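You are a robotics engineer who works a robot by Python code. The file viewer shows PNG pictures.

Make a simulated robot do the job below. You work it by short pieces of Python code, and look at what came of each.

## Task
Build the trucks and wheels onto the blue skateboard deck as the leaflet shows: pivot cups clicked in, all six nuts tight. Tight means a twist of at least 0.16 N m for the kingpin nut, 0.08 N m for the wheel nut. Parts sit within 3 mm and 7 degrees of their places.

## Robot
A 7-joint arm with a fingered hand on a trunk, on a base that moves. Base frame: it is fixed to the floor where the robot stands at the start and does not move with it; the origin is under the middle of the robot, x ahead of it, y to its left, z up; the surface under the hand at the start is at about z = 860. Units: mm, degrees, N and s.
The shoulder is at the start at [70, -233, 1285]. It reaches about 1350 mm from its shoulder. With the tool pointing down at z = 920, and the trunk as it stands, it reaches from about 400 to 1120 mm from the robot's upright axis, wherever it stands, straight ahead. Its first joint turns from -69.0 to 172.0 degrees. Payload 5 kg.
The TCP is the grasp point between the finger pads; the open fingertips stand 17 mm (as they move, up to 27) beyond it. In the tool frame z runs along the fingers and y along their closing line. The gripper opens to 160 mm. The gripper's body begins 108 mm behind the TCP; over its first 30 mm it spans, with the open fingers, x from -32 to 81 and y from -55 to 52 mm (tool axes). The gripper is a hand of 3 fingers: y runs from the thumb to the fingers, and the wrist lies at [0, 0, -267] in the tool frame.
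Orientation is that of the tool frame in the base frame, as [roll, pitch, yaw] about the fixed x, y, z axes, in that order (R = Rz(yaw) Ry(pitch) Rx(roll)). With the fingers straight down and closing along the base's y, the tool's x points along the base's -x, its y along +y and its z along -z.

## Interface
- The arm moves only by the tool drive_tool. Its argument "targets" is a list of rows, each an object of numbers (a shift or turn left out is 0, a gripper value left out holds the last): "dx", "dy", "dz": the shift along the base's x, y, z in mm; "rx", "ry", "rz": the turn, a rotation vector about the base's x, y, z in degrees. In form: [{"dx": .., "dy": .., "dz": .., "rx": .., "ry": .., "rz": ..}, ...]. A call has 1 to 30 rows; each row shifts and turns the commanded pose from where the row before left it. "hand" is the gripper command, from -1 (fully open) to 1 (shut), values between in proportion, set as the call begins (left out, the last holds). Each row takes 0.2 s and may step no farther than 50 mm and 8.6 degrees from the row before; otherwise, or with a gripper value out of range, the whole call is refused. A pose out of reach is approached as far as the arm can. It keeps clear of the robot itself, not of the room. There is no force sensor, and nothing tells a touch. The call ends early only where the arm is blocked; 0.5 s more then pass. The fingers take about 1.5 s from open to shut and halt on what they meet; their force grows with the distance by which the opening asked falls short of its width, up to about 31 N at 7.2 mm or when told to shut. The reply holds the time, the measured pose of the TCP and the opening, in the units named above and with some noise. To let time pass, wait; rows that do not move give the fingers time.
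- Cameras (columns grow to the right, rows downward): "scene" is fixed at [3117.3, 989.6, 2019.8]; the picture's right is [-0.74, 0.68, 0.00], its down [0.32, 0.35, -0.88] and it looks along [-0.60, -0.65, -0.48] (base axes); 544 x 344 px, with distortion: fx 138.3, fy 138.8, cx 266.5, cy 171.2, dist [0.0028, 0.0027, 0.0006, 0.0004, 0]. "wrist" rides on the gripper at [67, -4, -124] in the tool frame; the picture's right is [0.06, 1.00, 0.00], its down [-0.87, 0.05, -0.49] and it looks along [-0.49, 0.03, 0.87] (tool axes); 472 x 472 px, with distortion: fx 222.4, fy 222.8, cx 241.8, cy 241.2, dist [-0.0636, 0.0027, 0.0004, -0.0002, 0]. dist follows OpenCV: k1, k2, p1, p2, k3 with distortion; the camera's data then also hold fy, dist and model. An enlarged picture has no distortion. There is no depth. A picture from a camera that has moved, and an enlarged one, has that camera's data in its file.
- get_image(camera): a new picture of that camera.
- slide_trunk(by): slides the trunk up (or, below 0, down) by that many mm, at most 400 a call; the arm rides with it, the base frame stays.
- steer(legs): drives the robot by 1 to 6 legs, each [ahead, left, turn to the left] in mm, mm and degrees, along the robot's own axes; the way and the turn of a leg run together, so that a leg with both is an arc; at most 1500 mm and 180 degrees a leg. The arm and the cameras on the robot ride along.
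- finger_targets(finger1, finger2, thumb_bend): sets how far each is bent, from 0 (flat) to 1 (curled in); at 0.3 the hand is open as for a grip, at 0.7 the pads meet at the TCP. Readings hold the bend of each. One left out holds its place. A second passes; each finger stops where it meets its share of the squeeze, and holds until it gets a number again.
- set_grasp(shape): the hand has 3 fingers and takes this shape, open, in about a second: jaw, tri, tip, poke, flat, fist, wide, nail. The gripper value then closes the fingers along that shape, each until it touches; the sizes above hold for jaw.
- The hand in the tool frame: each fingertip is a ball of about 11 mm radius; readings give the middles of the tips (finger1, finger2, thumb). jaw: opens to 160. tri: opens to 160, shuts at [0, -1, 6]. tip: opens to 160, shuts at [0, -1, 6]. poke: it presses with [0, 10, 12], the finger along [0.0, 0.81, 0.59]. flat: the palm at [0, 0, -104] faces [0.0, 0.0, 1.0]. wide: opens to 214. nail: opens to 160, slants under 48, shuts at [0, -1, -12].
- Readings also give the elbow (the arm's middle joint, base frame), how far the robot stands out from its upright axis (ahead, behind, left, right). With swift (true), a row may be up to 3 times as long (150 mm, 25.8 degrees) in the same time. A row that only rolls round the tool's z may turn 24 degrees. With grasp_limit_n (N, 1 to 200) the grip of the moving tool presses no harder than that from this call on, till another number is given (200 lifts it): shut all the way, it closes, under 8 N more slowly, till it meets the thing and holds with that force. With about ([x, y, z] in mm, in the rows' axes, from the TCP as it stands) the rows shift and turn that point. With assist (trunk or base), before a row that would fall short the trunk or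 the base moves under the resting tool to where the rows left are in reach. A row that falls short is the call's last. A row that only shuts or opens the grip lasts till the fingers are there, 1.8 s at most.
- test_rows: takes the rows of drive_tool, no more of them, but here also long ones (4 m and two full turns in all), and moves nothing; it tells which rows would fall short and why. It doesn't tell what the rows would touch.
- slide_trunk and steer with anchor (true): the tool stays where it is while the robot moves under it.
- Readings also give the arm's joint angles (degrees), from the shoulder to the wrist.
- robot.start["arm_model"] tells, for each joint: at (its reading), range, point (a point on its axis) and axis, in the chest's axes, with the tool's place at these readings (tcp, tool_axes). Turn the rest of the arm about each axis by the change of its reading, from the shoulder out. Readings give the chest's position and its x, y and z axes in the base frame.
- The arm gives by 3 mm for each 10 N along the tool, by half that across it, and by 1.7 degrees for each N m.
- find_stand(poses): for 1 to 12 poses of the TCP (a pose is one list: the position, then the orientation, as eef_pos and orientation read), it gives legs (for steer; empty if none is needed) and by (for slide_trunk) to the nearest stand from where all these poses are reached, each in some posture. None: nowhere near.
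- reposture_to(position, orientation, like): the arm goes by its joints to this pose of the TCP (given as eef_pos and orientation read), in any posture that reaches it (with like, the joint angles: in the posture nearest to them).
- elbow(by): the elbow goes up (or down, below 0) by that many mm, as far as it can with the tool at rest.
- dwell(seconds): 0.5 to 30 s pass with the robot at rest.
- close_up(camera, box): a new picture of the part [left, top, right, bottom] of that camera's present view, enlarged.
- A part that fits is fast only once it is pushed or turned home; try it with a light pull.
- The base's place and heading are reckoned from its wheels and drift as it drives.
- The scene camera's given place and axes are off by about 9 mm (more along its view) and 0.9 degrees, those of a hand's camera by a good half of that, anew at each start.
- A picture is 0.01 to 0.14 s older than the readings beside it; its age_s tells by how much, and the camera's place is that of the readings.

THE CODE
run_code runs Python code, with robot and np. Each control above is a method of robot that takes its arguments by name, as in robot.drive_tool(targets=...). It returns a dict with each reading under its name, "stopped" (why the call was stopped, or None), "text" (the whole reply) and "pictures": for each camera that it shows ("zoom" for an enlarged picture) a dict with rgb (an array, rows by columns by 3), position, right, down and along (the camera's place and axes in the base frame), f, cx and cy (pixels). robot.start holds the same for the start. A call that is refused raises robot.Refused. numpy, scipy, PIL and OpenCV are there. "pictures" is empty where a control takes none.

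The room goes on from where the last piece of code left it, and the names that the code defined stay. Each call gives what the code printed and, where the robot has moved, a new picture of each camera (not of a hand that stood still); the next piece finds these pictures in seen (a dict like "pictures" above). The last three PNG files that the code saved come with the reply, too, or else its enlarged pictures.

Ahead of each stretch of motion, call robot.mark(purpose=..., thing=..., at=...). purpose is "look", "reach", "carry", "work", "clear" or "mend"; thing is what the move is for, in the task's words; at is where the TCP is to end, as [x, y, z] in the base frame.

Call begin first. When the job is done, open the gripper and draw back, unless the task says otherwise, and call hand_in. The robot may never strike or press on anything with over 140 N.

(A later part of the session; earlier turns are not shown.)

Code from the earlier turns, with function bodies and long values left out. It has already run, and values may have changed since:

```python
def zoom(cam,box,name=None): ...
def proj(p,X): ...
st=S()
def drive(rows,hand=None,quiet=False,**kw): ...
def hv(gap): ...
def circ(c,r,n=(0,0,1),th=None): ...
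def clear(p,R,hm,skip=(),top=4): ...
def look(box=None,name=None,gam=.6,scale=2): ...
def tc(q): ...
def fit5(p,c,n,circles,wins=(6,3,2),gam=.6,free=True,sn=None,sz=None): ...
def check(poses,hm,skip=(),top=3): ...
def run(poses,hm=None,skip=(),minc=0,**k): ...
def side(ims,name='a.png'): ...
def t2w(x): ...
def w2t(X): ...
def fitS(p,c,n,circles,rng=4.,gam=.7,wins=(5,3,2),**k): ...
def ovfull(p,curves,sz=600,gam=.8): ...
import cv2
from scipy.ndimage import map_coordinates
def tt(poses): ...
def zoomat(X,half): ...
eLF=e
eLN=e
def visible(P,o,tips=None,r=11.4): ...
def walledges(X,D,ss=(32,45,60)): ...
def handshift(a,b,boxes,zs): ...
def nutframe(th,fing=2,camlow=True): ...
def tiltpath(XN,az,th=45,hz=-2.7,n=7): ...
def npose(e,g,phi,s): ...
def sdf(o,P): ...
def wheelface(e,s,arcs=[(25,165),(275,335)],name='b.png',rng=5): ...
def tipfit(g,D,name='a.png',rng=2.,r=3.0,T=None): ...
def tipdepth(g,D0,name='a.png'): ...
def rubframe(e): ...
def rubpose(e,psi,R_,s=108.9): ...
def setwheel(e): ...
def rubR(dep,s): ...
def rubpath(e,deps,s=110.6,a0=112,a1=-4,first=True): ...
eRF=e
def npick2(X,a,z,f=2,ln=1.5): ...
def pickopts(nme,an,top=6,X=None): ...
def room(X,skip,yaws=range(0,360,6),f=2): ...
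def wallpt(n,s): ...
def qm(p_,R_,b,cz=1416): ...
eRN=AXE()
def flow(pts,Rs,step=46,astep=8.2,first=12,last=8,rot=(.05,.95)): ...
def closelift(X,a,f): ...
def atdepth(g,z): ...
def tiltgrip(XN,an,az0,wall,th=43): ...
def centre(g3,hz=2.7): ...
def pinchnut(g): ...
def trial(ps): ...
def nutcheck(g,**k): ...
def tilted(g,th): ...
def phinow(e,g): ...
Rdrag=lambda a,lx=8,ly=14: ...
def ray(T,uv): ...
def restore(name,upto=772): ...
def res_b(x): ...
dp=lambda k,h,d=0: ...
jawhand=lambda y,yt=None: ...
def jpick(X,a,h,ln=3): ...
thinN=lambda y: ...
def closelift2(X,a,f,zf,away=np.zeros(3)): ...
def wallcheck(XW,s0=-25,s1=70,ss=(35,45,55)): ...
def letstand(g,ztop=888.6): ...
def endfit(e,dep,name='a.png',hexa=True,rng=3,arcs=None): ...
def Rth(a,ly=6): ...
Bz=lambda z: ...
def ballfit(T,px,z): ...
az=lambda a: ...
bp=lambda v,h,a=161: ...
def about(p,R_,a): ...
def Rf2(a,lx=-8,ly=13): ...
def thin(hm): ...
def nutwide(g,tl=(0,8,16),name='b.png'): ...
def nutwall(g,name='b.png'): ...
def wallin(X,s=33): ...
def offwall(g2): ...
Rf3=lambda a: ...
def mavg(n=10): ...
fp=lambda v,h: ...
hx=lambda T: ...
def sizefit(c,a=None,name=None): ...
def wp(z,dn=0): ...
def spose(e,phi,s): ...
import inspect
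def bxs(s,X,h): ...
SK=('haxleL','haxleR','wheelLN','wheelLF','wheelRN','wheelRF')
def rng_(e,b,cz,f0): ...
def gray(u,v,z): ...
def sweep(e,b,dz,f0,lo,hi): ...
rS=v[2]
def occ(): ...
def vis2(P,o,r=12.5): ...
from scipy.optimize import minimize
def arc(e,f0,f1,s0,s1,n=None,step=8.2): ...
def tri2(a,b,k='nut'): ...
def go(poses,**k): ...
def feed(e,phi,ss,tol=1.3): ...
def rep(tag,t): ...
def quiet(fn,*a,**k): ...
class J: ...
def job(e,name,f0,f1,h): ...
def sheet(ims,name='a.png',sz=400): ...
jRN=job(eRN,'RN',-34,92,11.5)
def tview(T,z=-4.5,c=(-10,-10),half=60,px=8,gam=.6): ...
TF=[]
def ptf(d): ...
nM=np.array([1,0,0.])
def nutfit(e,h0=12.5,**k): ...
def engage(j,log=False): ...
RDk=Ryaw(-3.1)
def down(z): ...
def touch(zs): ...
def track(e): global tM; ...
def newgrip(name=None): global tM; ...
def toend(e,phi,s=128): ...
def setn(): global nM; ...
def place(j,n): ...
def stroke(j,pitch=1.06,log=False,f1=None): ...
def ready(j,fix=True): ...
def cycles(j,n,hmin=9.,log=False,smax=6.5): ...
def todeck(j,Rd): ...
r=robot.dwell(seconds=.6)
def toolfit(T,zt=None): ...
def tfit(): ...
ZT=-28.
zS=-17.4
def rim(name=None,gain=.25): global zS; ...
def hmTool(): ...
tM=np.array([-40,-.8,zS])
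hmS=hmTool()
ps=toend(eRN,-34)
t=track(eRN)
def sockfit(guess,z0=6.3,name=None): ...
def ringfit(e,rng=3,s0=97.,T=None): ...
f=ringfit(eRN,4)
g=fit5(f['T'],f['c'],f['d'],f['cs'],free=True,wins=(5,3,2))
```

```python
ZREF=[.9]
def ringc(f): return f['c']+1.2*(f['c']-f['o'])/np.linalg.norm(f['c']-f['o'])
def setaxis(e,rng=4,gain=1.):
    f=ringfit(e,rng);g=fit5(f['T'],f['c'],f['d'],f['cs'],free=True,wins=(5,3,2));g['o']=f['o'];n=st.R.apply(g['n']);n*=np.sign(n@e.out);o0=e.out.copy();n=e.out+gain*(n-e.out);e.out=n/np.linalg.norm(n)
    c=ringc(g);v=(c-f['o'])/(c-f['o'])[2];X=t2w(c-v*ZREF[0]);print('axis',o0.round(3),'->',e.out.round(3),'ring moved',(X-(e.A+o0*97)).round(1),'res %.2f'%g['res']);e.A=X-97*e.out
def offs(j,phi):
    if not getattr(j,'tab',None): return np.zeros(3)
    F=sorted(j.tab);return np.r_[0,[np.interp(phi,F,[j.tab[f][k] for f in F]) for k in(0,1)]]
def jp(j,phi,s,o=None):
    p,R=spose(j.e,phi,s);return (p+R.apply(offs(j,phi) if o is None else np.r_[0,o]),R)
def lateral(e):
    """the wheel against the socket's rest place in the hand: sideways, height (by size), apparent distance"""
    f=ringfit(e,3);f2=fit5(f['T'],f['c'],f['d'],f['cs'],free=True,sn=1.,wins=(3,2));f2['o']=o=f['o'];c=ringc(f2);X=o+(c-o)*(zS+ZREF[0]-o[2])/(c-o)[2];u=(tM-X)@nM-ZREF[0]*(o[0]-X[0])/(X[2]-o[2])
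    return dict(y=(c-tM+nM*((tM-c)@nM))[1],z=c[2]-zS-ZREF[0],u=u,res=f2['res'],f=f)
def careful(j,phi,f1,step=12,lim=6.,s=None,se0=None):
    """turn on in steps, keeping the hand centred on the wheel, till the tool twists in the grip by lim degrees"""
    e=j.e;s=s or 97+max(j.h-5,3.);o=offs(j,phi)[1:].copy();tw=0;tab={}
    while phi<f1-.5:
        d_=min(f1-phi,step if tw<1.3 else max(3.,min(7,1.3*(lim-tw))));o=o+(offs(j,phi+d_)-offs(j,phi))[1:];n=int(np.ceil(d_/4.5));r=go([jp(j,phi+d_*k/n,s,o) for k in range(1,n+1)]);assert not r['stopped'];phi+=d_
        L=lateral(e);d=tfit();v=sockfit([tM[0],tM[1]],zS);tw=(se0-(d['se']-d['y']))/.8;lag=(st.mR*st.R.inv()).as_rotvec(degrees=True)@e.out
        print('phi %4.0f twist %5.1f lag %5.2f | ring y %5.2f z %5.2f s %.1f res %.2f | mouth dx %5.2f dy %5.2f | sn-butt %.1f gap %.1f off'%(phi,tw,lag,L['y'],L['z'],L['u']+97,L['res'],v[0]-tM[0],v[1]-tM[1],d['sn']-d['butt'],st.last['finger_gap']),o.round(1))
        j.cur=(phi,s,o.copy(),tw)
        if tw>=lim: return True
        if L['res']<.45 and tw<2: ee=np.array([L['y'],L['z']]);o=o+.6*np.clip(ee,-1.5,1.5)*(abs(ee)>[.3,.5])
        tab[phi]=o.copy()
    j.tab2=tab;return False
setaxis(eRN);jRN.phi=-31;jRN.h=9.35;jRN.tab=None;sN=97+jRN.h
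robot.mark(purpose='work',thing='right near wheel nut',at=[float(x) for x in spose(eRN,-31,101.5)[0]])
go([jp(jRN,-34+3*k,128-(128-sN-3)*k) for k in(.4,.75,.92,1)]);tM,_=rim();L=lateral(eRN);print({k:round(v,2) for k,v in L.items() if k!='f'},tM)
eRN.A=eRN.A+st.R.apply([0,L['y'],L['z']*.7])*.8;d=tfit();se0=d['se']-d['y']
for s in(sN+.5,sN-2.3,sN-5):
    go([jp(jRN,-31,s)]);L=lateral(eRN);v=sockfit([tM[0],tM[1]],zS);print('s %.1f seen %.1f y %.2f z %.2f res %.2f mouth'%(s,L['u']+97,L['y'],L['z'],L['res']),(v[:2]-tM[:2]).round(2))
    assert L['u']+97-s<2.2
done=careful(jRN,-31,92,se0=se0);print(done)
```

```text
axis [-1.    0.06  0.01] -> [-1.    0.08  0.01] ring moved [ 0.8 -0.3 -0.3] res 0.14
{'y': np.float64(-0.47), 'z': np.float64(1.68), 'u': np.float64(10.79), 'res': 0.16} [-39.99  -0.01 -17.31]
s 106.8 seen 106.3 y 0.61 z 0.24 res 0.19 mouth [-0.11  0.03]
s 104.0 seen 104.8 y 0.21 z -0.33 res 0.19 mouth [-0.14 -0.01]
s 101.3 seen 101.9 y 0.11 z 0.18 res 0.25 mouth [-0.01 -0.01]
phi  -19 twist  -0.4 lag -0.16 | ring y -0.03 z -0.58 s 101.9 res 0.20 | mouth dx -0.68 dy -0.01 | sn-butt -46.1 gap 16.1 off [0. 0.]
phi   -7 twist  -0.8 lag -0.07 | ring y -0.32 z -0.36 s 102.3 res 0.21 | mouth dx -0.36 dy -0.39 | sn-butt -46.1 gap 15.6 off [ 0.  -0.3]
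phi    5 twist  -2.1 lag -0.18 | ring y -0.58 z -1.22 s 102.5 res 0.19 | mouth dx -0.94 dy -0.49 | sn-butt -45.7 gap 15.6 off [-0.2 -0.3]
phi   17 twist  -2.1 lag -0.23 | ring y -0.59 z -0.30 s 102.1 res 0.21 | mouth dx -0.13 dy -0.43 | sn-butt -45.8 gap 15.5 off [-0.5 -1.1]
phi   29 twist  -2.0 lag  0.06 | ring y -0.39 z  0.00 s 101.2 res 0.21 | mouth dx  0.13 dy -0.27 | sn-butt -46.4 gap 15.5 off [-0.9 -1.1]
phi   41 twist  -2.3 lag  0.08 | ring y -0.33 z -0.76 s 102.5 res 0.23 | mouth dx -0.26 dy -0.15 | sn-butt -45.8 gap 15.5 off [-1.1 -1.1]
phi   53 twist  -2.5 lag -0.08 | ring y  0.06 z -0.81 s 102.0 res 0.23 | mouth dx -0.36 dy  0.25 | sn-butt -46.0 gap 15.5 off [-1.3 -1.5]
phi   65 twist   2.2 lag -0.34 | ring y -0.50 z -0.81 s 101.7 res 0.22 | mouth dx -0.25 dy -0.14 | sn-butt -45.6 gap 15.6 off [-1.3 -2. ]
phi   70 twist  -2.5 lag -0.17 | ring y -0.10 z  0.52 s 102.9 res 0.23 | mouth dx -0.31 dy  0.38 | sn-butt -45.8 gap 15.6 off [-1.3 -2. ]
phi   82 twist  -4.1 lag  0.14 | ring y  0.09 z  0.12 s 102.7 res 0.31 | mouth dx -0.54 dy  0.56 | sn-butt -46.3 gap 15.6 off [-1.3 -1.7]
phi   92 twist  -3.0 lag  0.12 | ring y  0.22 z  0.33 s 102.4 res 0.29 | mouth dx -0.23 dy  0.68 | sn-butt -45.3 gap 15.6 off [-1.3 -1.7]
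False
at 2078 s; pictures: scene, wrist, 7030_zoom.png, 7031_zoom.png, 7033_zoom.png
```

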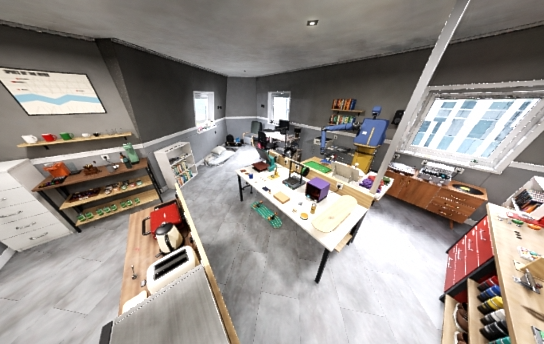

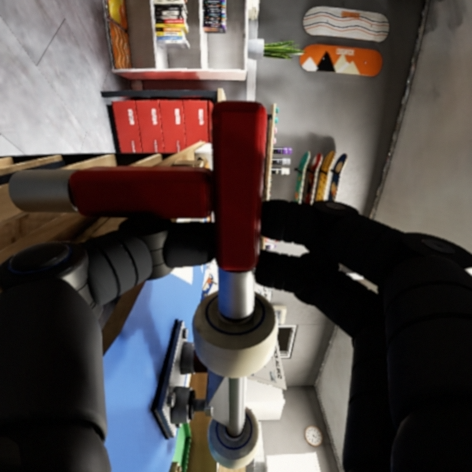

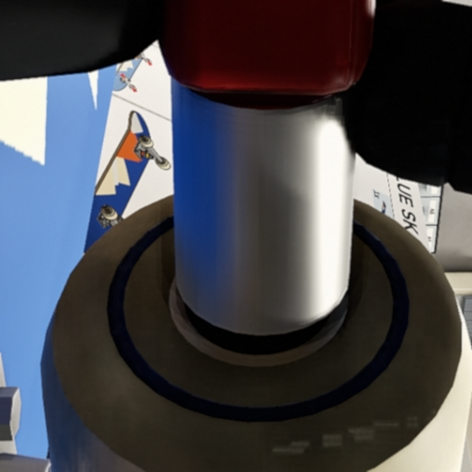

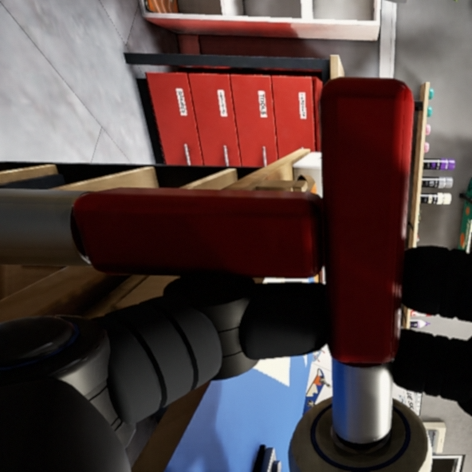

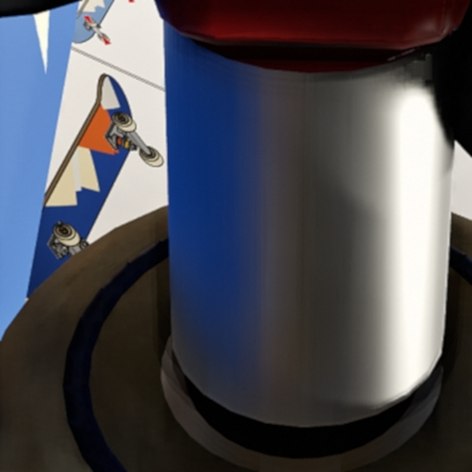

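```python
def fittab(j,S):
    A_=[];b_=[];R0=spose(j.e,0,100)[1];E=[R0.apply([0,1,0]),R0.apply([0,0,1])]
    for phi,oy,oz,w in S:
        Ri=spose(j.e,phi,100)[1].inv();M=np.array([Ri.apply(x)[1:] for x in E]).T;A_+=[w*np.r_[M[0],1,0],.6*w*np.r_[M[1],0,1]];b_+=[w*oy,.6*w*oz]
    A_+=list(np.eye(4)*.08);b_+=[0]*4;x=np.linalg.lstsq(np.array(A_),np.array(b_),rcond=None)[0]
    def m(phi): Ri=spose(j.e,phi,100)[1].inv();return np.array([Ri.apply(v)[1:] for v in E]).T@x[:2]+x[2:]
    j.tab={f:m(f) for f in np.arange(j.f0-15,j.f1+25,10.)};j.x=x;print('arc fit: world',x[:2].round(1),'hand',x[2:].round(1),'left over',[tuple((np.array(s[1:3])-m(s[0])).round(1).tolist()) for s in S])
def jarc(j,f0,f1,s0,s1,step=8.2):
    n=max(1,int(np.ceil(abs(f1-f0)/step)));return [jp(j,f0+(f1-f0)*k,s0+(s1-s0)*k) for k in np.arange(1,n+1)/n]
def swingcal(j,F,s,S=()):
    S=list(S);prev=None
    for f in F:
        if prev is not None: go(jarc(j,prev,f,s,s))
        prev=f;L=lateral(j.e);o=offs(j,f)[1:];print('  free at %.0f: y %.2f z %.2f du %.2f res %.2f'%(f,L['y'],L['z'],L['u']+97-s,L['res']))
        if L['res']<.45: S.append((f,o[0]+L['y'],o[1]+L['z'],1.))
    fittab(j,S)
def careful(j,phi,f1,step=14,lim=6.,s=None,se0=None):
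    """turn on in steps, keeping the hand centred on the wheel, till the tool twists in the grip by lim degrees"""
    e=j.e;s=s or 97+max(j.h-5,3.);o=offs(j,phi)[1:].copy();tw=0
    while phi<f1-.5:
        d_=min(f1-phi,step if tw<1.5 else max(3.,min(7,1.3*(lim-tw))));o=o+(offs(j,phi+d_)-offs(j,phi))[1:];n=int(np.ceil(d_/4.7));r=go([jp(j,phi+d_*k/n,s,o) for k in range(1,n+1)]);assert not r['stopped'];phi+=d_
        L=lateral(e);d=tfit();tw=(se0-d['se'])/.8;lag=(st.mR*st.R.inv()).as_rotvec(degrees=True)@e.out
        print('phi %4.0f twist %5.1f lag %5.2f | ring y %5.2f z %5.2f s %.1f res %.2f | sn %.1f sf %.1f gap %.1f off'%(phi,tw,lag,L['y'],L['z'],L['u']+97,L['res'],d['sn'],d['sf'],st.last['finger_gap']),(o-offs(j,phi)[1:]).round(1))
        j.cur=(phi,s,o.copy(),tw)
        if tw>=lim: return True
        if L['res']<.45 and tw<2: ee=np.array([L['y'],L['z']]);o=o+.5*np.clip(ee,-1.5,1.5)*(abs(ee)>[.5,.8])
    return False
def ready(j,fix=True,hfit=True):
    """socket just off the nut: measure, and set the model right"""
    global tM
    e=j.e;p_old=t2w(tM);m,_=rim(gain=.15);mv=m-tM;tM=np.array([m[0],tM[1]+.6*mv[1],zS]);s=(t2w(tM)-e.A)@e.out;L=lateral(e);d=TF[-1];j.du=L['u']+97-s
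    n=nutfit(e,h0=j.h,hr=1.2,tip=False,name=None,say=False,f=L['f']);j.ims.append(n['im']);j.nf=n;j.se0=d['se']
    print('%s #%d h %.2f (count %.2f) psi %.1f | du %.2f y %.2f z %.2f res %.2f | mouth'%(j.name,j.n,n['h'],j.h,n['psi'],j.du,L['y'],L['z'],L['res']),tM.round(1),'zn %.1f butt %.1f sink %.1f se %.1f w %.2f'%(d['zn'],d['butt'],d['sink'],d['se'],d['w']),'gap',st.last['finger_gap'])
    if fix and L['res']<.45:
        em=(w2t(e.A+e.out*s)-tM+offs(j,j.phi))[1:];ee=np.array([L['y'],L['z']])-em;c=np.clip(ee,-1.8,1.8)*(abs(ee)>[.4,.8])*[.7,.5];e.A=e.A+st.R.apply(np.r_[0,c]);j.du+=c[1]*0
        du=j.du+L['z']
        if abs(du)>1.2: e.A=e.A-e.out*.5*np.clip(du,-2,2)
    if fix and abs(n['psi'])>3.5 and n['score']>.05: j.phi+=np.clip(n['psi'],-12,12)
    return n
def engage(j,log=False):
    e=j.e;sN=97+j.h;go([jp(j,j.phi,sN+1),jp(j,j.phi,sN-1),jp(j,j.phi,sN-2.8)]);L=lateral(e);deep=j.h-L['u']
    if log or deep<1.1: print('  in by %.2f y %.2f z %.2f'%(deep,L['y'],L['z']))
    return deep>=1.1
def drawoff(j,phi,s):
    sO=97+j.h+3.;go([jp(j,phi-1,s+2.5),jp(j,phi-3,sO),jp(j,phi-4,sO+.3)]);return phi-4,sO+.3
jRN.f0=-33;jRN.f1=93;fittab(jRN,[(-31,0,0,1)]+[(f,o[0],o[1],1) for f,o in jRN.tab2.items()]);jRN.h=9.0;jRN.n=8
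f,sO=drawoff(jRN,92,101.35);swingcal(jRN,[f,48,8,-33],sO);jRN.phi=-33;ready(jRN)
if engage(jRN,True): go([jp(jRN,jRN.phi+2,101.5)]);print(careful(jRN,jRN.phi+2,93,se0=jRN.se0))
sheet(jRN.ims[-1:],sz=600)
```

```text
arc fit: world [-0.5  1.2] hand [-0.1 -1.8] left over [(-0.1, 0.5), (0.1, 0.2), (0.2, 0.2), (0.1, -0.4), (-0.0, -0.3), (-0.1, -0.1), (-0.1, -0.3), (-0.0, -0.6), (0.0, -0.3), (0.0, 0.1), (-0.0, 0.4), (-0.1, 0.6)]
  free at 88: y 0.94 z -0.48 du 0.95 res 0.17
  free at 48: y -0.11 z -1.00 du 1.44 res 0.16
  free at 8: y 0.13 z 0.07 du -1.14 res 0.15
  free at -33: y -0.12 z 1.73 du -2.56 res 0.18
arc fit: world [-1.8  1.2] hand [ 1.  -1.3] left over [(-0.0, 0.3), (-0.3, -0.5), (0.4, -0.3), (-0.1, 0.5)]
RN #8 h 9.05 (count 9.00) psi 2.7 | du -2.85 y -0.30 z 2.00 res 0.16 | mouth [-40.2   0.2 -17.6] zn -19.1 butt 65.0 sink 4.2 se -71.9 w 19.68 gap 15.5
  in by 2.10 y 0.07 z -0.70
phi  -17 twist  -0.2 lag -0.03 | ring y  0.31 z -0.54 s 101.9 res 0.23 | sn 19.9 sf 20.0 gap 15.0 off [0. 0.]
phi   -3 twist  -0.6 lag  0.20 | ring y -0.09 z -0.53 s 101.3 res 0.21 | sn 20.2 sf 20.7 gap 15.2 off [0. 0.]
phi   11 twist  -0.5 lag -0.10 | ring y  0.06 z -0.80 s 101.8 res 0.24 | sn 20.3 sf 20.4 gap 15.2 off [0. 0.]
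phi   25 twist   0.6 lag  0.21 | ring y  0.20 z -0.54 s 101.2 res 0.23 | sn 19.8 sf 19.6 gap 15.3 off [0. 0.]
phi   39 twist   1.6 lag  0.09 | ring y -0.05 z -0.29 s 100.9 res 0.23 | sn 19.8 sf 19.0 gap 15.3 off [0. 0.]
phi   45 twist   2.2 lag  0.19 | ring y -0.09 z -0.13 s 100.9 res 0.21 | sn 19.7 sf 18.7 gap 15.3 off [0. 0.]
phi   50 twist   4.4 lag  0.43 | ring y -0.03 z  1.87 s 101.3 res 0.29 | sn 19.4 sf 17.7 gap 15.1 off [0. 0.]
phi   53 twist   5.4 lag  1.10 | ring y -0.21 z  1.50 s 101.3 res 0.29 | sn 19.4 sf 17.6 gap 15.3 off [0. 0.]
phi   56 twist   7.4 lag  0.92 | ring y  0.25 z  2.72 s 101.2 res 0.30 | sn 18.9 sf 16.1 gap 15.1 off [0. 0.]
True
at 2092 s; pictures: scene, wrist, a.png
```

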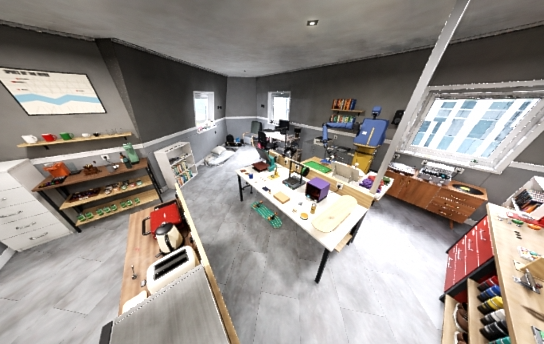

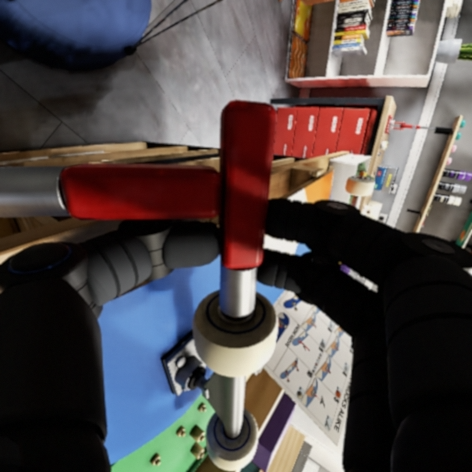

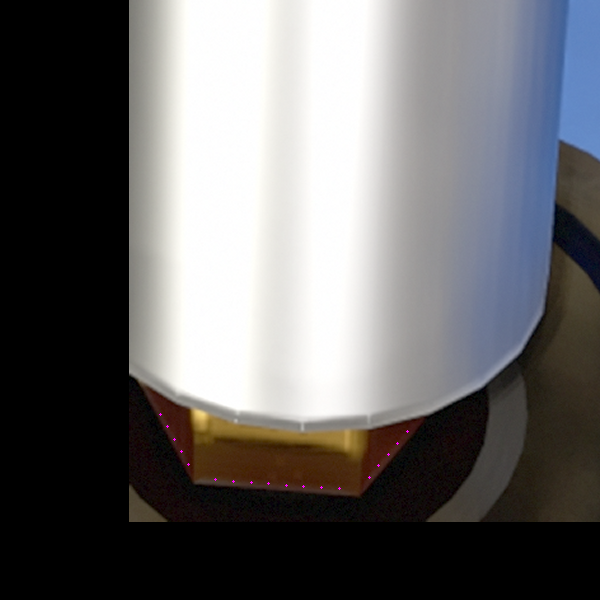

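```python
def release(j,back=12,sOut=128):
    phi,s,o,tw=j.cur;go([jp(j,phi-back*k,s,o) for k in(.35,.7,1)]);d=tfit();lag=(st.mR*st.R.inv()).as_rotvec(degrees=True)@j.e.out;print('unloaded: twist %.1f lag %.2f'%((j.se0-d['se'])/.8,lag))
    j.phi=phi-back;robot.mark(purpose='clear',thing='T-tool',at=[float(x) for x in spose(j.e,j.phi,sOut)[0]]);go([jp(j,j.phi,s_) for s_ in(s+3,s+8,s+16,sOut)])
    global tM
    tM,_=rim();ptf(TF[-1]);n=nutfit(j.e,h0=8.8,hr=1.5,name='a.png',rng=4);j.final=(j.phi+n['psi'])%60;print('flats at',round(j.final,1))
release(jRN);setn()
print(eLN.A,eLN.out)
def link(pts,Rs,**k): return flow(pts,Rs,**k)
p1,R1=spose(eLN,80,140);ps=flow([st.p+[-25,25,8],np.r_[402,280,1005],p1+[-12,-45,10],p1],[R1],step=45,astep=6,rot=(.3,.95))
print(len(ps),check(ps,hmS,('haxleR',)),tt(ps+arc(eLN,80,-38,135,112)[::2]))
```

```text
unloaded: twist 3.2 lag -0.02
   tool butt 65.11 sn 20.52 sf 19.83 se -72.56 y -2.62 w 19.20 t 2094.60 gap 14.80 mx -41.21 my -0.99 zn -15.17 zS -16.98 sink 3.36
ring res 0.45 | nut face 9.09 over ring, dy -0.37, psi -7.0, score 0.096 tip 14.55 | gap 16.38 off y,z [1.85 0.9 ]
flats at 36.7
[609.62 489.21 989.1 ] [-1.    0.03 -0.01]
13 [(30.9, 'wheelRN', 'tool', 0), (32.1, 'haxleL', 'tool', 12), (42.2, 'wheelLN', 'tool', 12)] every row is in reach
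fingertips at the last pose, as now bent (base frame): [[445.0, 503.0, 976.0], [475.0, 501.0, 978.0], [458.0, 473.0, 1000.0]]
at 2095 s; pictures: scene, wrist, a.png
```

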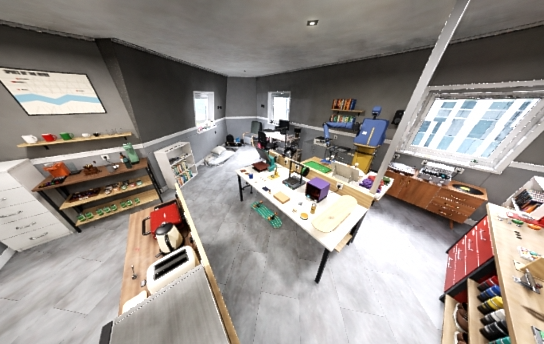

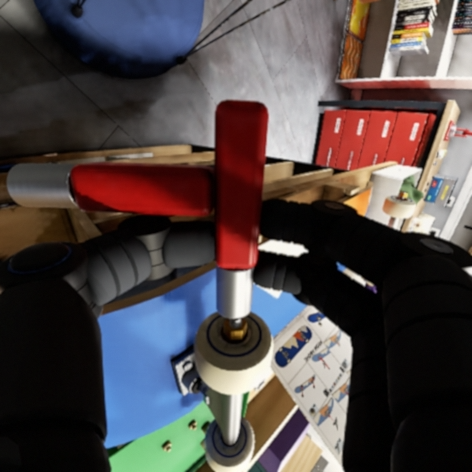

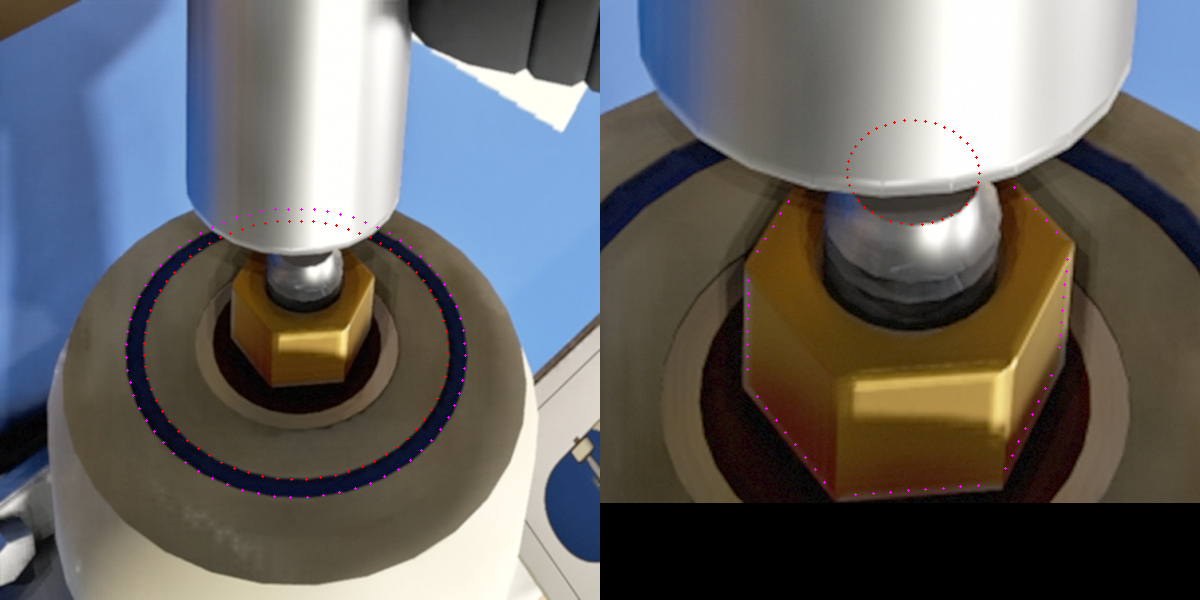

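```python
L0=105.05
def rim(name=None,gain=.6):
    global zS
    d=tfit();g=tM[0]+np.clip(d['butt']-TF[-1]['butt'],-1,1) if TF[-1].get('same',1) else d['butt']-L0;v=sockfit([g,tM[1]],zS,name=name);zn=-124+(124+zS)*10.47/v[2];zl=-124+(124+zS)*(67-d['butt']+L0)/(67-v[0])
    z1=zS+(.6 if gain<.3 else gain)*np.clip(zl-zS,-2.5,2.5);k=(124+z1)/(124+zS);zS=z1
    m=np.array([67+(v[0]-67)*k,-4+(v[1]+4)*k,zS]);d.update(t=st.last['clock'],gap=st.last['finger_gap'],mx=m[0],my=m[1],zn=zn,zl=zl,zS=zS,sink=(d['sn']-d['butt']+46.3)/.51);TF.append(d);return m,v[2]
tM,_=rim();tM,_=rim();ptf(TF[-1]);hmS=hmTool()
robot.mark(purpose='carry',thing='T-tool',at=[float(x) for x in spose(eLN,-18,104)[0]])
p1,R1=spose(eLN,80,140);run(flow([st.p+[-25,25,8],np.r_[402,280,1005],p1+[-12,-45,10],p1],[R1],step=45,astep=6,rot=(.3,.95)),hmS,skip=('haxleR',),minc=15)
setaxis(eLN,rng=12,gain=.7);n=nutfit(eLN,h0=12,hr=2,name='a.png');jLN=job(eLN,'LN',-39,88,n['h']-.4);jLN.tab=None
ph=(80+n['psi']+42)%60-42;print('engage at',ph)
go(arc(eLN,80,45,140,122));setaxis(eLN,rng=4,gain=.5)
go(arc(eLN,45,ph,122,122));tM,_=rim();setaxis(eLN,rng=4,gain=.35);n=nutfit(eLN,h0=12,hr=2,name='b.png',tip=False);ptf(TF[-1])
```

```text
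tool butt 65.11 sn 20.53 sf 19.81 se -72.55 y -2.62 w 19.20 t 2094.60 gap 14.80 mx -40.01 my -0.68 zn -18.85 zl -17.91 zS -17.84 sink 3.36
clear [(31.0, 'haxleL', 'tool', 12), (31.0, 'wheelRN', 'tool', 0), (41.0, 'wheelLN', 'tool', 12)] 13
t 2097.7 cmd [430.31 512.78 986.44] meas-cmd [ 2.55 -3.42  3.56] rot [-0.07  1.06 -0.41] gap 14.8 q [59, 48, -117, 120, 13, 12, 45] 
axis [-1.    0.03 -0.01] -> [-1.    0.04 -0.01] ring moved [ 2.6  4.4 -0.3] res 0.17
ring res 0.21 | nut face 12.70 over ring, dy -0.56, psi 23.4, score 0.158 tip 14.55 | gap 34.21 off y,z [1.02 5.63]
engage at -16.63308334636497
axis [-1.    0.04 -0.01] -> [-1.    0.04 -0.01] ring moved [-0.7  1.5 -0.5] res 0.14
axis [-1.    0.04 -0.01] -> [-1.    0.04 -0.  ] ring moved [-0.1  1.3 -1.2] res 0.15
ring res 0.29 | nut face 12.02 over ring, dy 0.20, psi -0.6, score 0.150 tip None | gap 13.96 off y,z [1.27 1.38]
   tool butt 65.60 sn 21.57 sf 20.84 se -71.91 y -2.58 w 19.68 t 2101.30 gap 14.80 mx -39.59 my -0.62 zn -18.60 zl -18.18 zS -18.04 sink 4.45
at 2101 s; pictures: scene, wrist, a.png, b.png
```

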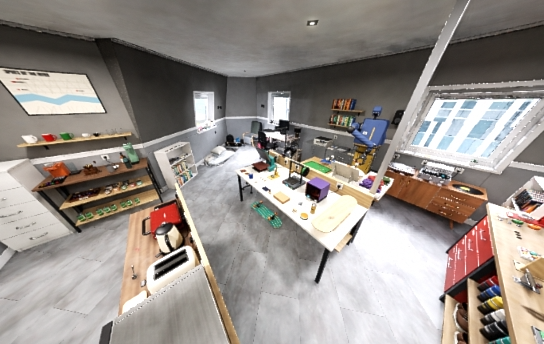

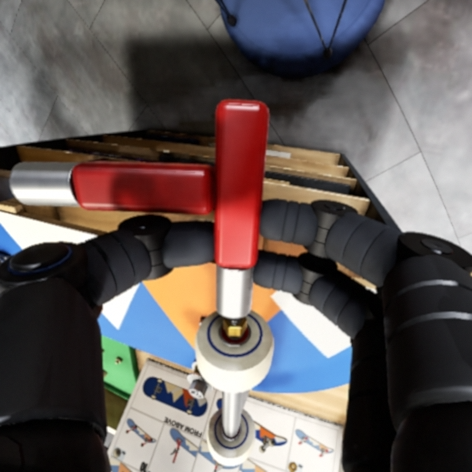

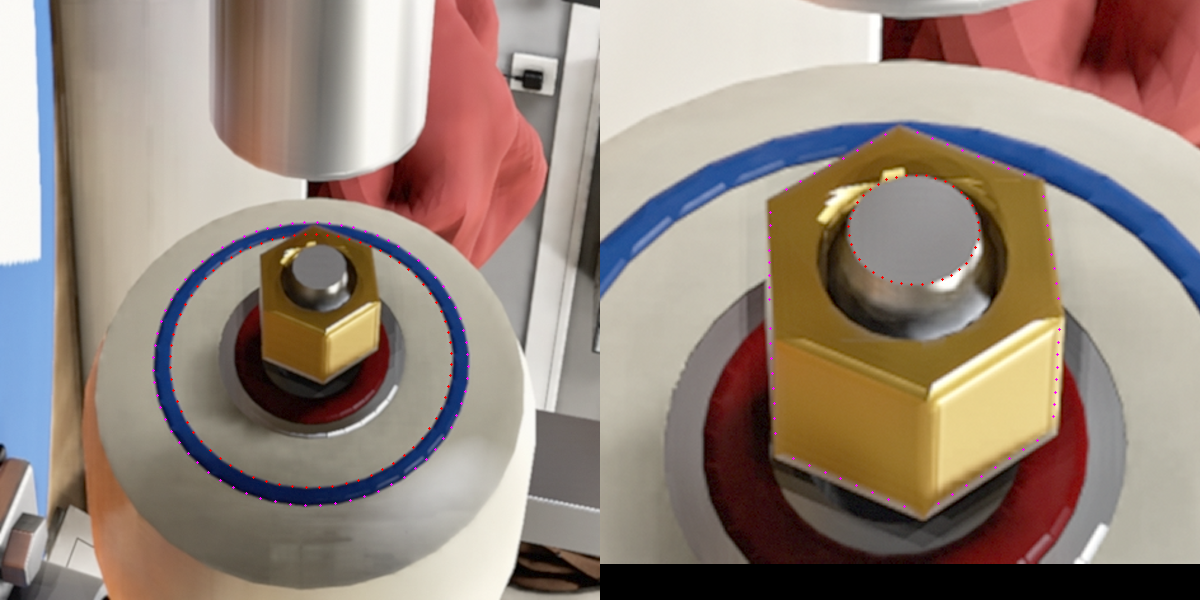

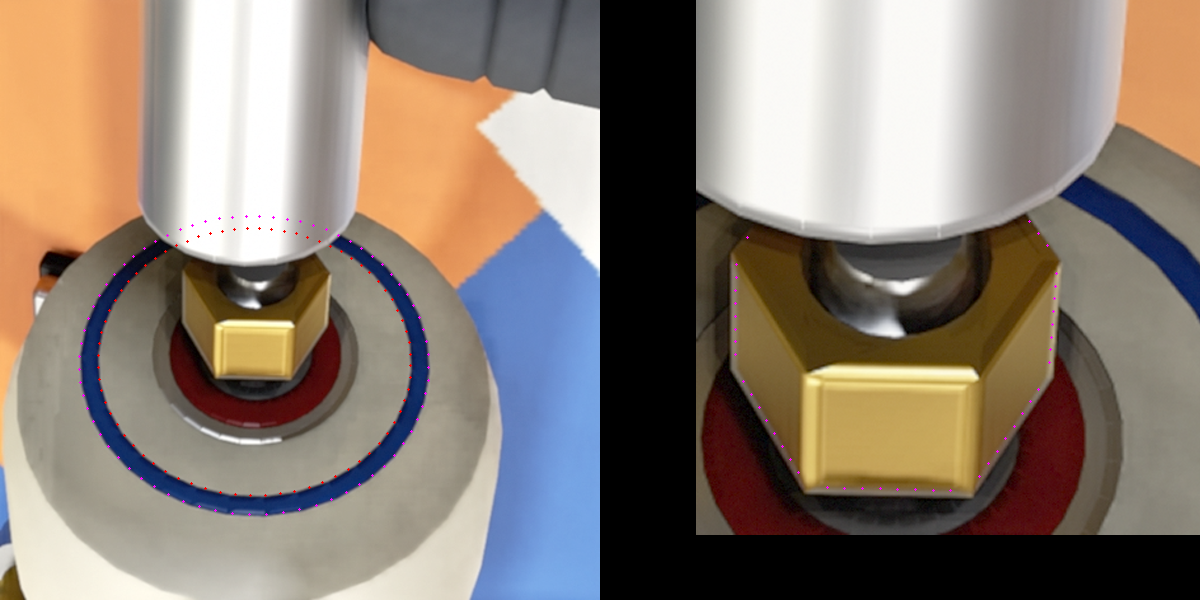

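```python
def inittab(j,phi0,b=(.3,-1.6)):
    w=spose(j.e,phi0,100)[1].apply(np.r_[0,b]);j.K=[j.f0,j.f0+38,j.f0+82,j.f1];j.tab={f:np.array(b)-spose(j.e,f,100)[1].inv().apply(w)[1:] for f in j.K};j.err=9.
def stroke(j,pitch=1.06):
    e=j.e;sN=97+j.h;dh=pitch*(j.f1-j.b-j.phi)/360;sE=max(sN-5.,99.8+dh);P=[jp(j,j.phi+2,sE+1),jp(j,j.phi+5,sE)];a=j.phi+5;out=[];stops=[f for f in j.K[1:] if f>a+12] if j.err>.75 else [j.f1];err=0
    for f in stops:
        r=go(P+jarc(j,a,f,sE,sE-dh*(f-a)/(j.f1-j.phi),step=5.));assert not r['stopped'];sE-=dh*(f-a)/(j.f1-j.phi);P=[];a=f;L=lateral(e);ee=np.array([L['y'],L['z']-.2]);out.append((int(f),round(L['y'],1),round(L['z'],1),round(L['u']+97-sE,1)))
        if L['res']<.45:
            c=.6*np.clip(ee,-1.5,1.5)*(abs(ee)>[.3,.45]);err=max(err,abs(ee[0]),.7*abs(ee[1]))
            j.tab[f]=j.tab[f]+c
            if len(stops)>1:
                for k in j.K:
                    if k>f: j.tab[k]=j.tab[k]+.4*c
    j.err=err;d=tfit();tw=(j.se0-d['se'])/.8;print('   ',out,'twist %.1f'%tw);j.h-=dh;j.n+=1;j.cur=(j.f1,sE,offs(j,j.f1)[1:],tw)
    if tw>4.5: return 'seated'
    j.phi=j.f0;sO=97+j.h+3.;r=go([jp(j,j.f1-1,sE+2.5),jp(j,j.f1-3,sO),jp(j,j.f1-4,sO+.8)]+jarc(j,j.f1-4,j.f0,sO+.8,sO));assert not r['stopped']
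def cycles(j,n,hmin=9.45,smax=9.):
    for k in range(n):
        if j.h<hmin: print('near the seat');return True
        if np.mean([d['sink'] for d in TF[-2:]])>smax or TF[-1]['w']<18.5: print('tool has crept');return False
        if not engage(j): return False
        if stroke(j): print('seated');return True
        ready(j)
    return True
setn();jLN.h=11.8;jLN.phi=ph;inittab(jLN,ph);robot.mark(purpose='work',thing='left near wheel nut',at=[float(x) for x in spose(eLN,ph,103)[0]])
go([jp(jLN,ph,s) for s in(117,113.5,97+jLN.h+3)]);ready(jLN);print(cycles(jLN,3));sheet(jLN.ims);print(st.last['clock'],{k:v.round(1) for k,v in jLN.tab.items()})
```

```text
LN #0 h 11.71 (count 11.80) psi -0.5 | du 1.04 y 0.78 z -0.73 res 0.16 | mouth [-39.6  -0.7 -18.2] zn -19.7 butt 65.6 sink 4.6 se -71.9 w 19.73 gap 14.8
  in by 1.07 y 0.46 z -0.84
False
2103.7 {-39: array([ 0.6, -0. ]), -1: array([-0.4, -0.1]), 43: array([-1.2, -1. ]), 88: array([-1.2, -2.3])}
at 2104 s; pictures: scene, wrist, a.png
```

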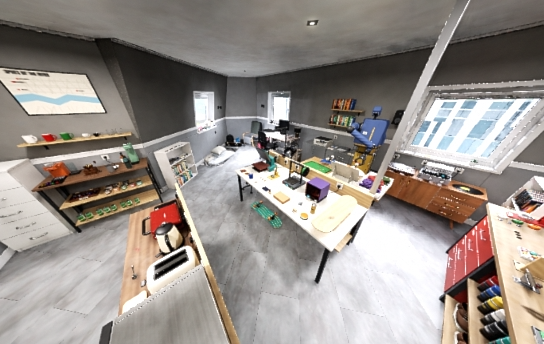

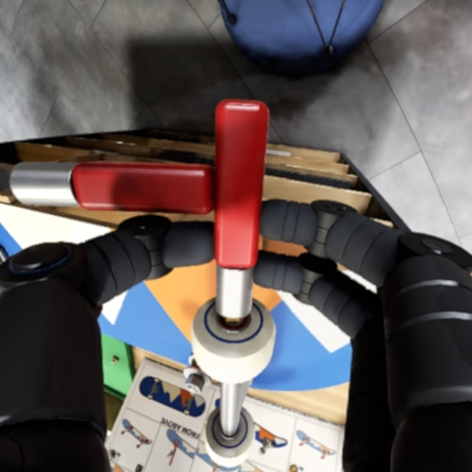

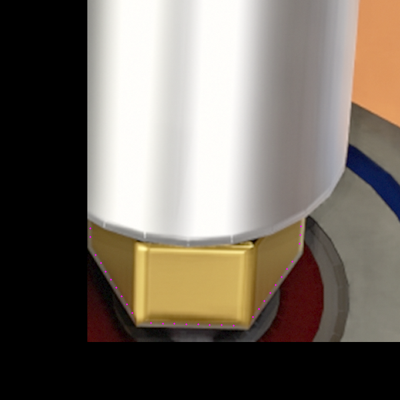

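```python
def engage(j,log=False,again=False):
    e=j.e;sN=97+j.h
    if not again: go([jp(j,j.phi,sN+1),jp(j,j.phi,sN-1),jp(j,j.phi,sN-2.8)])
    L=lateral(e);deep=j.h-L['u']
    if deep<1.6:
        go([jp(j,j.phi+1,sN-4.4)]);L=lateral(e);d2=j.h-L['u'];print('  in by %.2f then %.2f y %.2f z %.2f'%(deep,d2,L['y'],L['z']));return d2>1.7 and d2-deep>.6
    if log: print('  in by %.2f y %.2f z %.2f'%(deep,L['y'],L['z']))
    return True
assert engage(jLN,again=True)
if not stroke(jLN): ready(jLN);print(cycles(jLN,3))
sheet(jLN.ims);print(st.last['clock'],{k:v.round(1) for k,v in jLN.tab.items()})
```

```text
in by 1.07 then 1.91 y 0.40 z -1.10
    [(43, np.float64(0.7), np.float64(-0.5), np.float64(0.8)), (88, np.float64(0.2), np.float64(0.3), np.float64(0.2))] twist 1.5
LN #1 h 11.59 (count 11.51) psi 2.2 | du -1.08 y -1.93 z 0.69 res 0.17 | mouth [-39.   -0.3 -17.9] zn -18.5 butt 65.8 sink 5.0 se -71.7 w 19.54 gap 14.4
  in by 1.21 then 2.84 y 0.36 z -0.81
    [(88, np.float64(0.1), np.float64(0.4), np.float64(0.1))] twist 0.3
LN #2 h 11.27 (count 11.16) psi 3.2 | du 0.66 y -0.04 z -0.18 res 0.18 | mouth [-38.9  -0.2 -17.7] zn -18.6 butt 66.0 sink 6.7 se -70.0 w 19.33 gap 14.1
  in by 0.54 then 1.97 y 0.43 z -1.56
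    [(88, np.float64(-0.1), np.float64(0.7), np.float64(-1.5))] twist 1.2
LN #3 h 11.03 (count 10.81) psi 4.4 | du 0.18 y -0.99 z -0.54 res 0.15 | mouth [-38.1  -0.  -16.9] zn -16.8 butt 66.5 sink 6.8 se -70.0 w 19.35 gap 14.7
    [(88, np.float64(0.5), np.float64(0.5), np.float64(-0.6))] twist 1.6
LN #4 h 10.46 (count 10.47) psi 2.2 | du 1.28 y 0.61 z -1.44 res 0.16 | mouth [-37.4   0.1 -15.8] zn -14.3 butt 67.0 sink 6.4 se -71.0 w 19.39 gap 14.7
True
2148.2 {-39: array([ 0.6, -0. ]), -1: array([-0.4, -0.1]), 43: array([-0.8, -1.5]), 88: array([-0.7, -2.1])}
at 2148 s; pictures: scene, wrist, a.png
```

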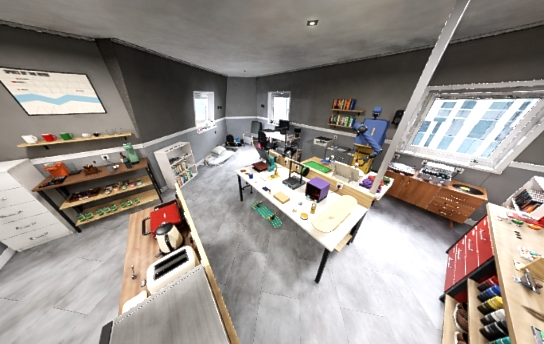

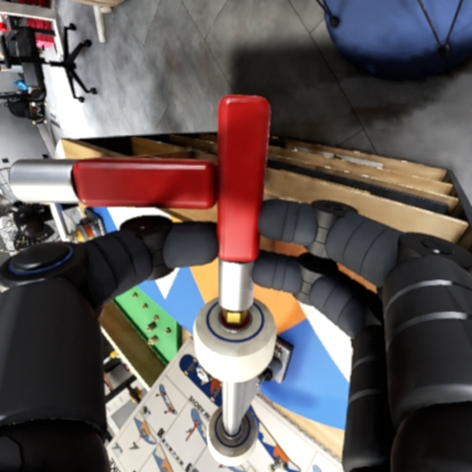

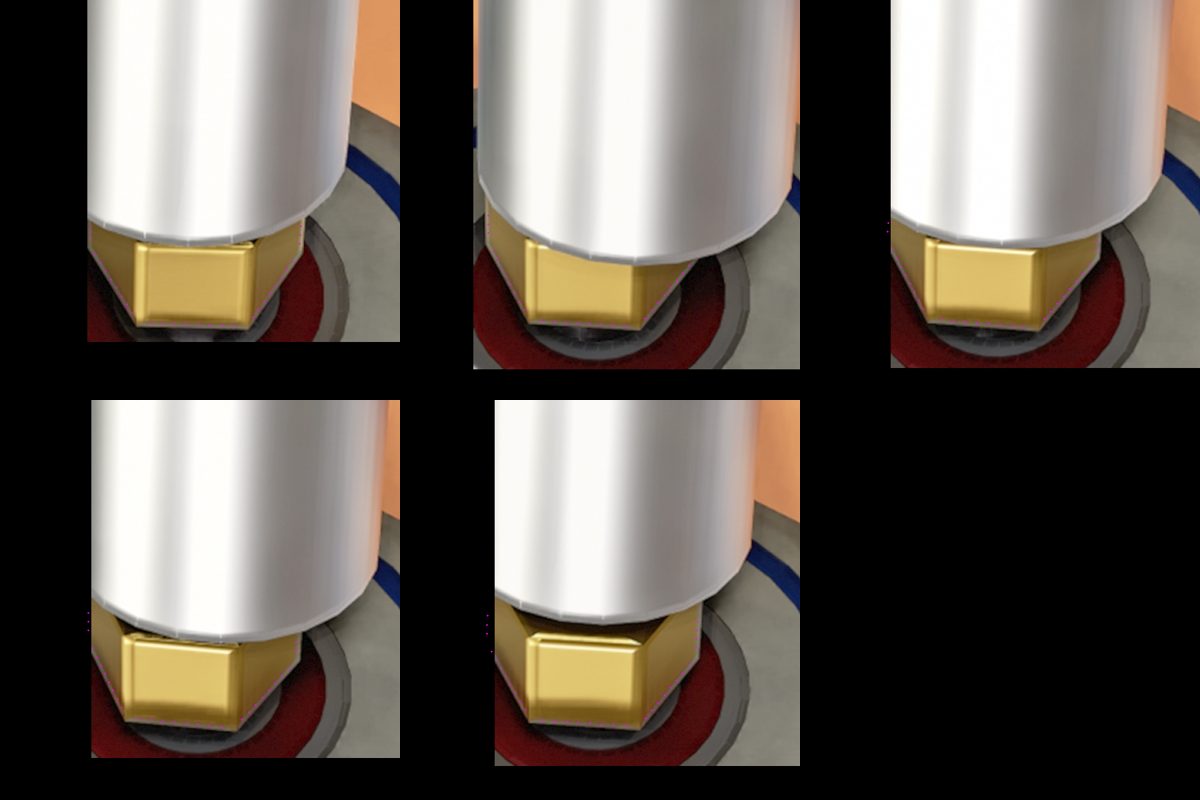

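```python
def finish(j,lim=5.,maxs=3):
    for k in range(maxs):
        if not engage(j): return False
        s=97+max(j.h-5,3.4);go([jp(j,j.phi+3,s)]);a=j.phi+3;h0=j.h;p0=j.phi
        if j.h>9.25:
            mid=min(j.f1,a+(j.h-9.15)/1.06*360)
            if careful(j,a,mid,step=28,lim=lim,s=s,se0=j.se0): return True
            a=mid
        if careful(j,a,j.f1,step=13,lim=lim,s=s,se0=j.se0): return True
        j.h-=1.06*(j.f1-j.b-p0)/360;j.n+=1;f,sO=drawoff(j,j.f1,s);j.phi=j.f0;go(jarc(j,f,j.f0,sO+.5,sO));ready(j)
    return False
jLN.f0=-37;jLN.phi=-37
if cycles(jLN,3): ok=finish(jLN,maxs=2);print(ok)
sheet(jLN.ims[-4:]);print(st.last['clock'])
```

```text
[(88, np.float64(0.2), np.float64(1.0), np.float64(-0.7))] twist -0.1
LN #5 h 10.40 (count 10.12) psi -1.1 | du 0.58 y -0.07 z -1.82 res 0.17 | mouth [-36.1   0.2 -14.3] zn -13.5 butt 67.3 sink 7.2 se -70.7 w 19.29 gap 13.9
    [(88, np.float64(-0.2), np.float64(1.0), np.float64(-0.2))] twist -0.4
LN #6 h 9.60 (count 9.77) psi -1.4 | du 0.70 y 0.84 z -1.12 res 0.17 | mouth [-35.8   0.1 -12.8] zn -12.6 butt 67.5 sink 7.8 se -70.3 w 19.09 gap 14.1
  in by 1.02 then 3.46 y -0.07 z 0.17
    [(88, np.float64(0.5), np.float64(0.6), np.float64(0.7))] twist 0.2
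LN #7 h 9.34 (count 9.42) psi -0.3 | du 2.79 y -0.15 z -1.85 res 0.16 | mouth [-35.4   0.2 -11.3] zn -11.9 butt 67.8 sink 8.0 se -70.2 w 19.07 gap 14.1
  in by -2.02 then -0.27 y -2.10 z -6.01
False
2182.1
at 2182 s; pictures: scene, wrist, a.png
```

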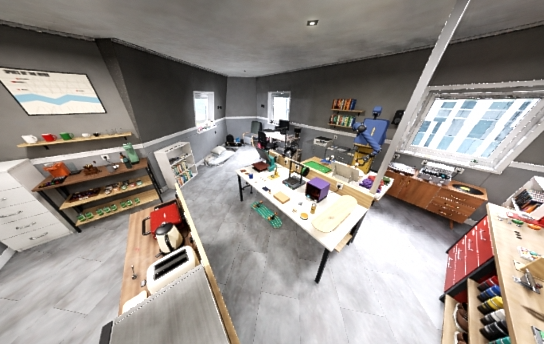

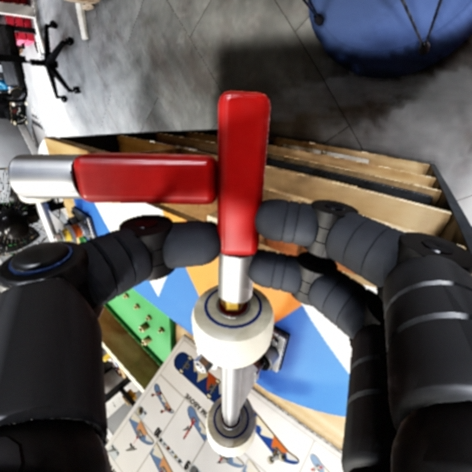

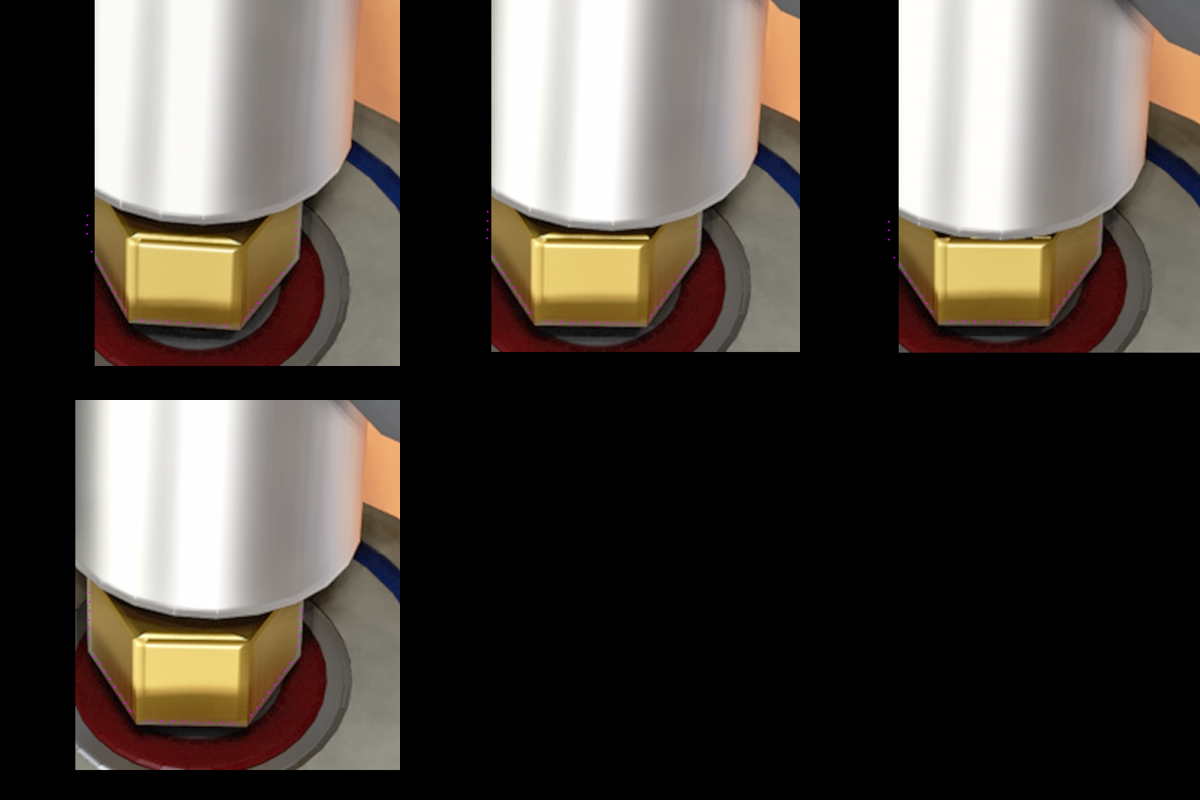

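```python
GD=np.array([618,290,936.])
def regrip(j,Rd,xb=63.6,G=None):
    global zS,tM,hmS,nM,GD
    if G is not None: GD=np.array(G,float)
    robot.mark(purpose='mend',thing='T-tool',at=[float(GD[0]),float(GD[1]),926.])
    ps=todeck(j,Rd)+[(np.r_[GD[:2],z],Rd) for z in(946,937,931.5,928.5)];run(ps,hmS,skip=('haxleR','haxleL','wheel'+j.name,'deck','brackL','tailR0'),minc=8)
    drive([{}],hand=hv(34),quiet=True);r=robot.dwell(seconds=.5);st.last=r;look();d=tfit();ptf(d)
    go([(st.p+st.R.apply([d['butt']-xb,d['y']+1.5,0])+[0,0,1],st.R)]);down([927,925]);ptf(tfit());print(st.m-st.p)
    drive([{}],hand=1,grasp_limit_n=200,quiet=True);r=robot.dwell(seconds=.6);st.last=r;print(r['finger_gap'],r['fingertips'])
    down([929,935,946,962]);zS=-17.;tM=np.array([-41,-.8,zS]);nM=np.array([1,-.02,0.]);newgrip('b.png');setn();hmS=hmTool()
    assert -21<zS<-13 and abs(TF[-1]['zn']-zS)<3.5
def comeback(j):
    e=j.e;robot.mark(purpose='carry',thing='T-tool',at=[float(x) for x in spose(e,j.phi,102)[0]]);run(toend(e,j.phi,124),hmS,skip=('haxleR','haxleL'),minc=6)
    global tM
    tM,_=rim();L=lateral(e);print('back: y %.2f z %.2f du %.2f res %.2f'%(L['y'],L['z'],L['u']+97-124,L['res']));assert L['res']<.45
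    ee=np.array([L['y'],L['z']])-offs(j,j.phi)[1:];e.A=e.A+st.R.apply(np.r_[0,ee])-e.out*(L['u']+97-(t2w(tM)-e.A)@e.out+L['z'])
    go([jp(j,j.phi,s) for s in(118,113.5,97+j.h+3.5)]);ready(j)
print(eLN.A);regrip(jLN,RDk)
run(toend(eLN,jLN.phi,124),hmS,skip=('haxleR','haxleL'),minc=6);tM,_=rim();setaxis(eLN,rng=7,gain=.5);eLN.A=eLN.A-st.R.apply(offs(jLN,jLN.phi));n=nutfit(eLN,h0=9.5,hr=1.5,name='a.png',tip=False)
```

```text
[610.83 495.63 987.27]
clear [(29.0, 'tailL0', 'f21', 0), (37.0, 'hmidL', 'tool', 0), (44.0, 'tailL1', 'f21', 0)] 19
t 2186.2 cmd [618.  290.  928.5] meas-cmd [ 2.04 -3.75  8.96] rot [ 0.85  0.12 -1.25] gap 15.8 q [94, 32, -124, 111, -58, -8, 81] 
   tool butt 67.30 sn 22.19 sf 22.70 se -72.17 y -2.15 w 19.79
   tool butt 64.24 sn 18.44 sf 19.11 se -72.12 y -1.65 w 19.97
[ 0.8  -4.34  6.58]
19.0 [[14.9, 17.7, -13.0], [-14.9, 17.4, -12.3], [-0.4, -22.7, -14.3]]
   tool butt 64.81 sn 19.98 sf 19.93 se -73.93 y -1.92 w 20.13 t 2192.00 gap 16.20 mx -40.25 my -0.65 zn -17.31 zl -17.05 zS -17.04 sink 2.87
clear [(24.3, 'wheelLN', 'tool', 10), (32.9, 'deck', 'th2', 0), (44.9, 'tailL0', 'f21', 10)] 11
t 2195.1 cmd [446.42 492.63 972.27] meas-cmd [ 3.06 -4.57  3.35] rot [ 0.49 -0.88 -1.12] gap 16.2 q [99, -20, -131, 105, -77, 17, 121] 
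axis [-1.    0.04 -0.  ] -> [-1.    0.03  0.01] ring moved [0.7 1.7 0.8] res 0.15
ring res 0.41 | nut face 10.07 over ring, dy 0.45, psi 0.6, score 0.110 tip None | gap 18.96 off y,z [ 0.46 -0.47]
at 2195 s; pictures: scene, wrist, b.png, a.png
```

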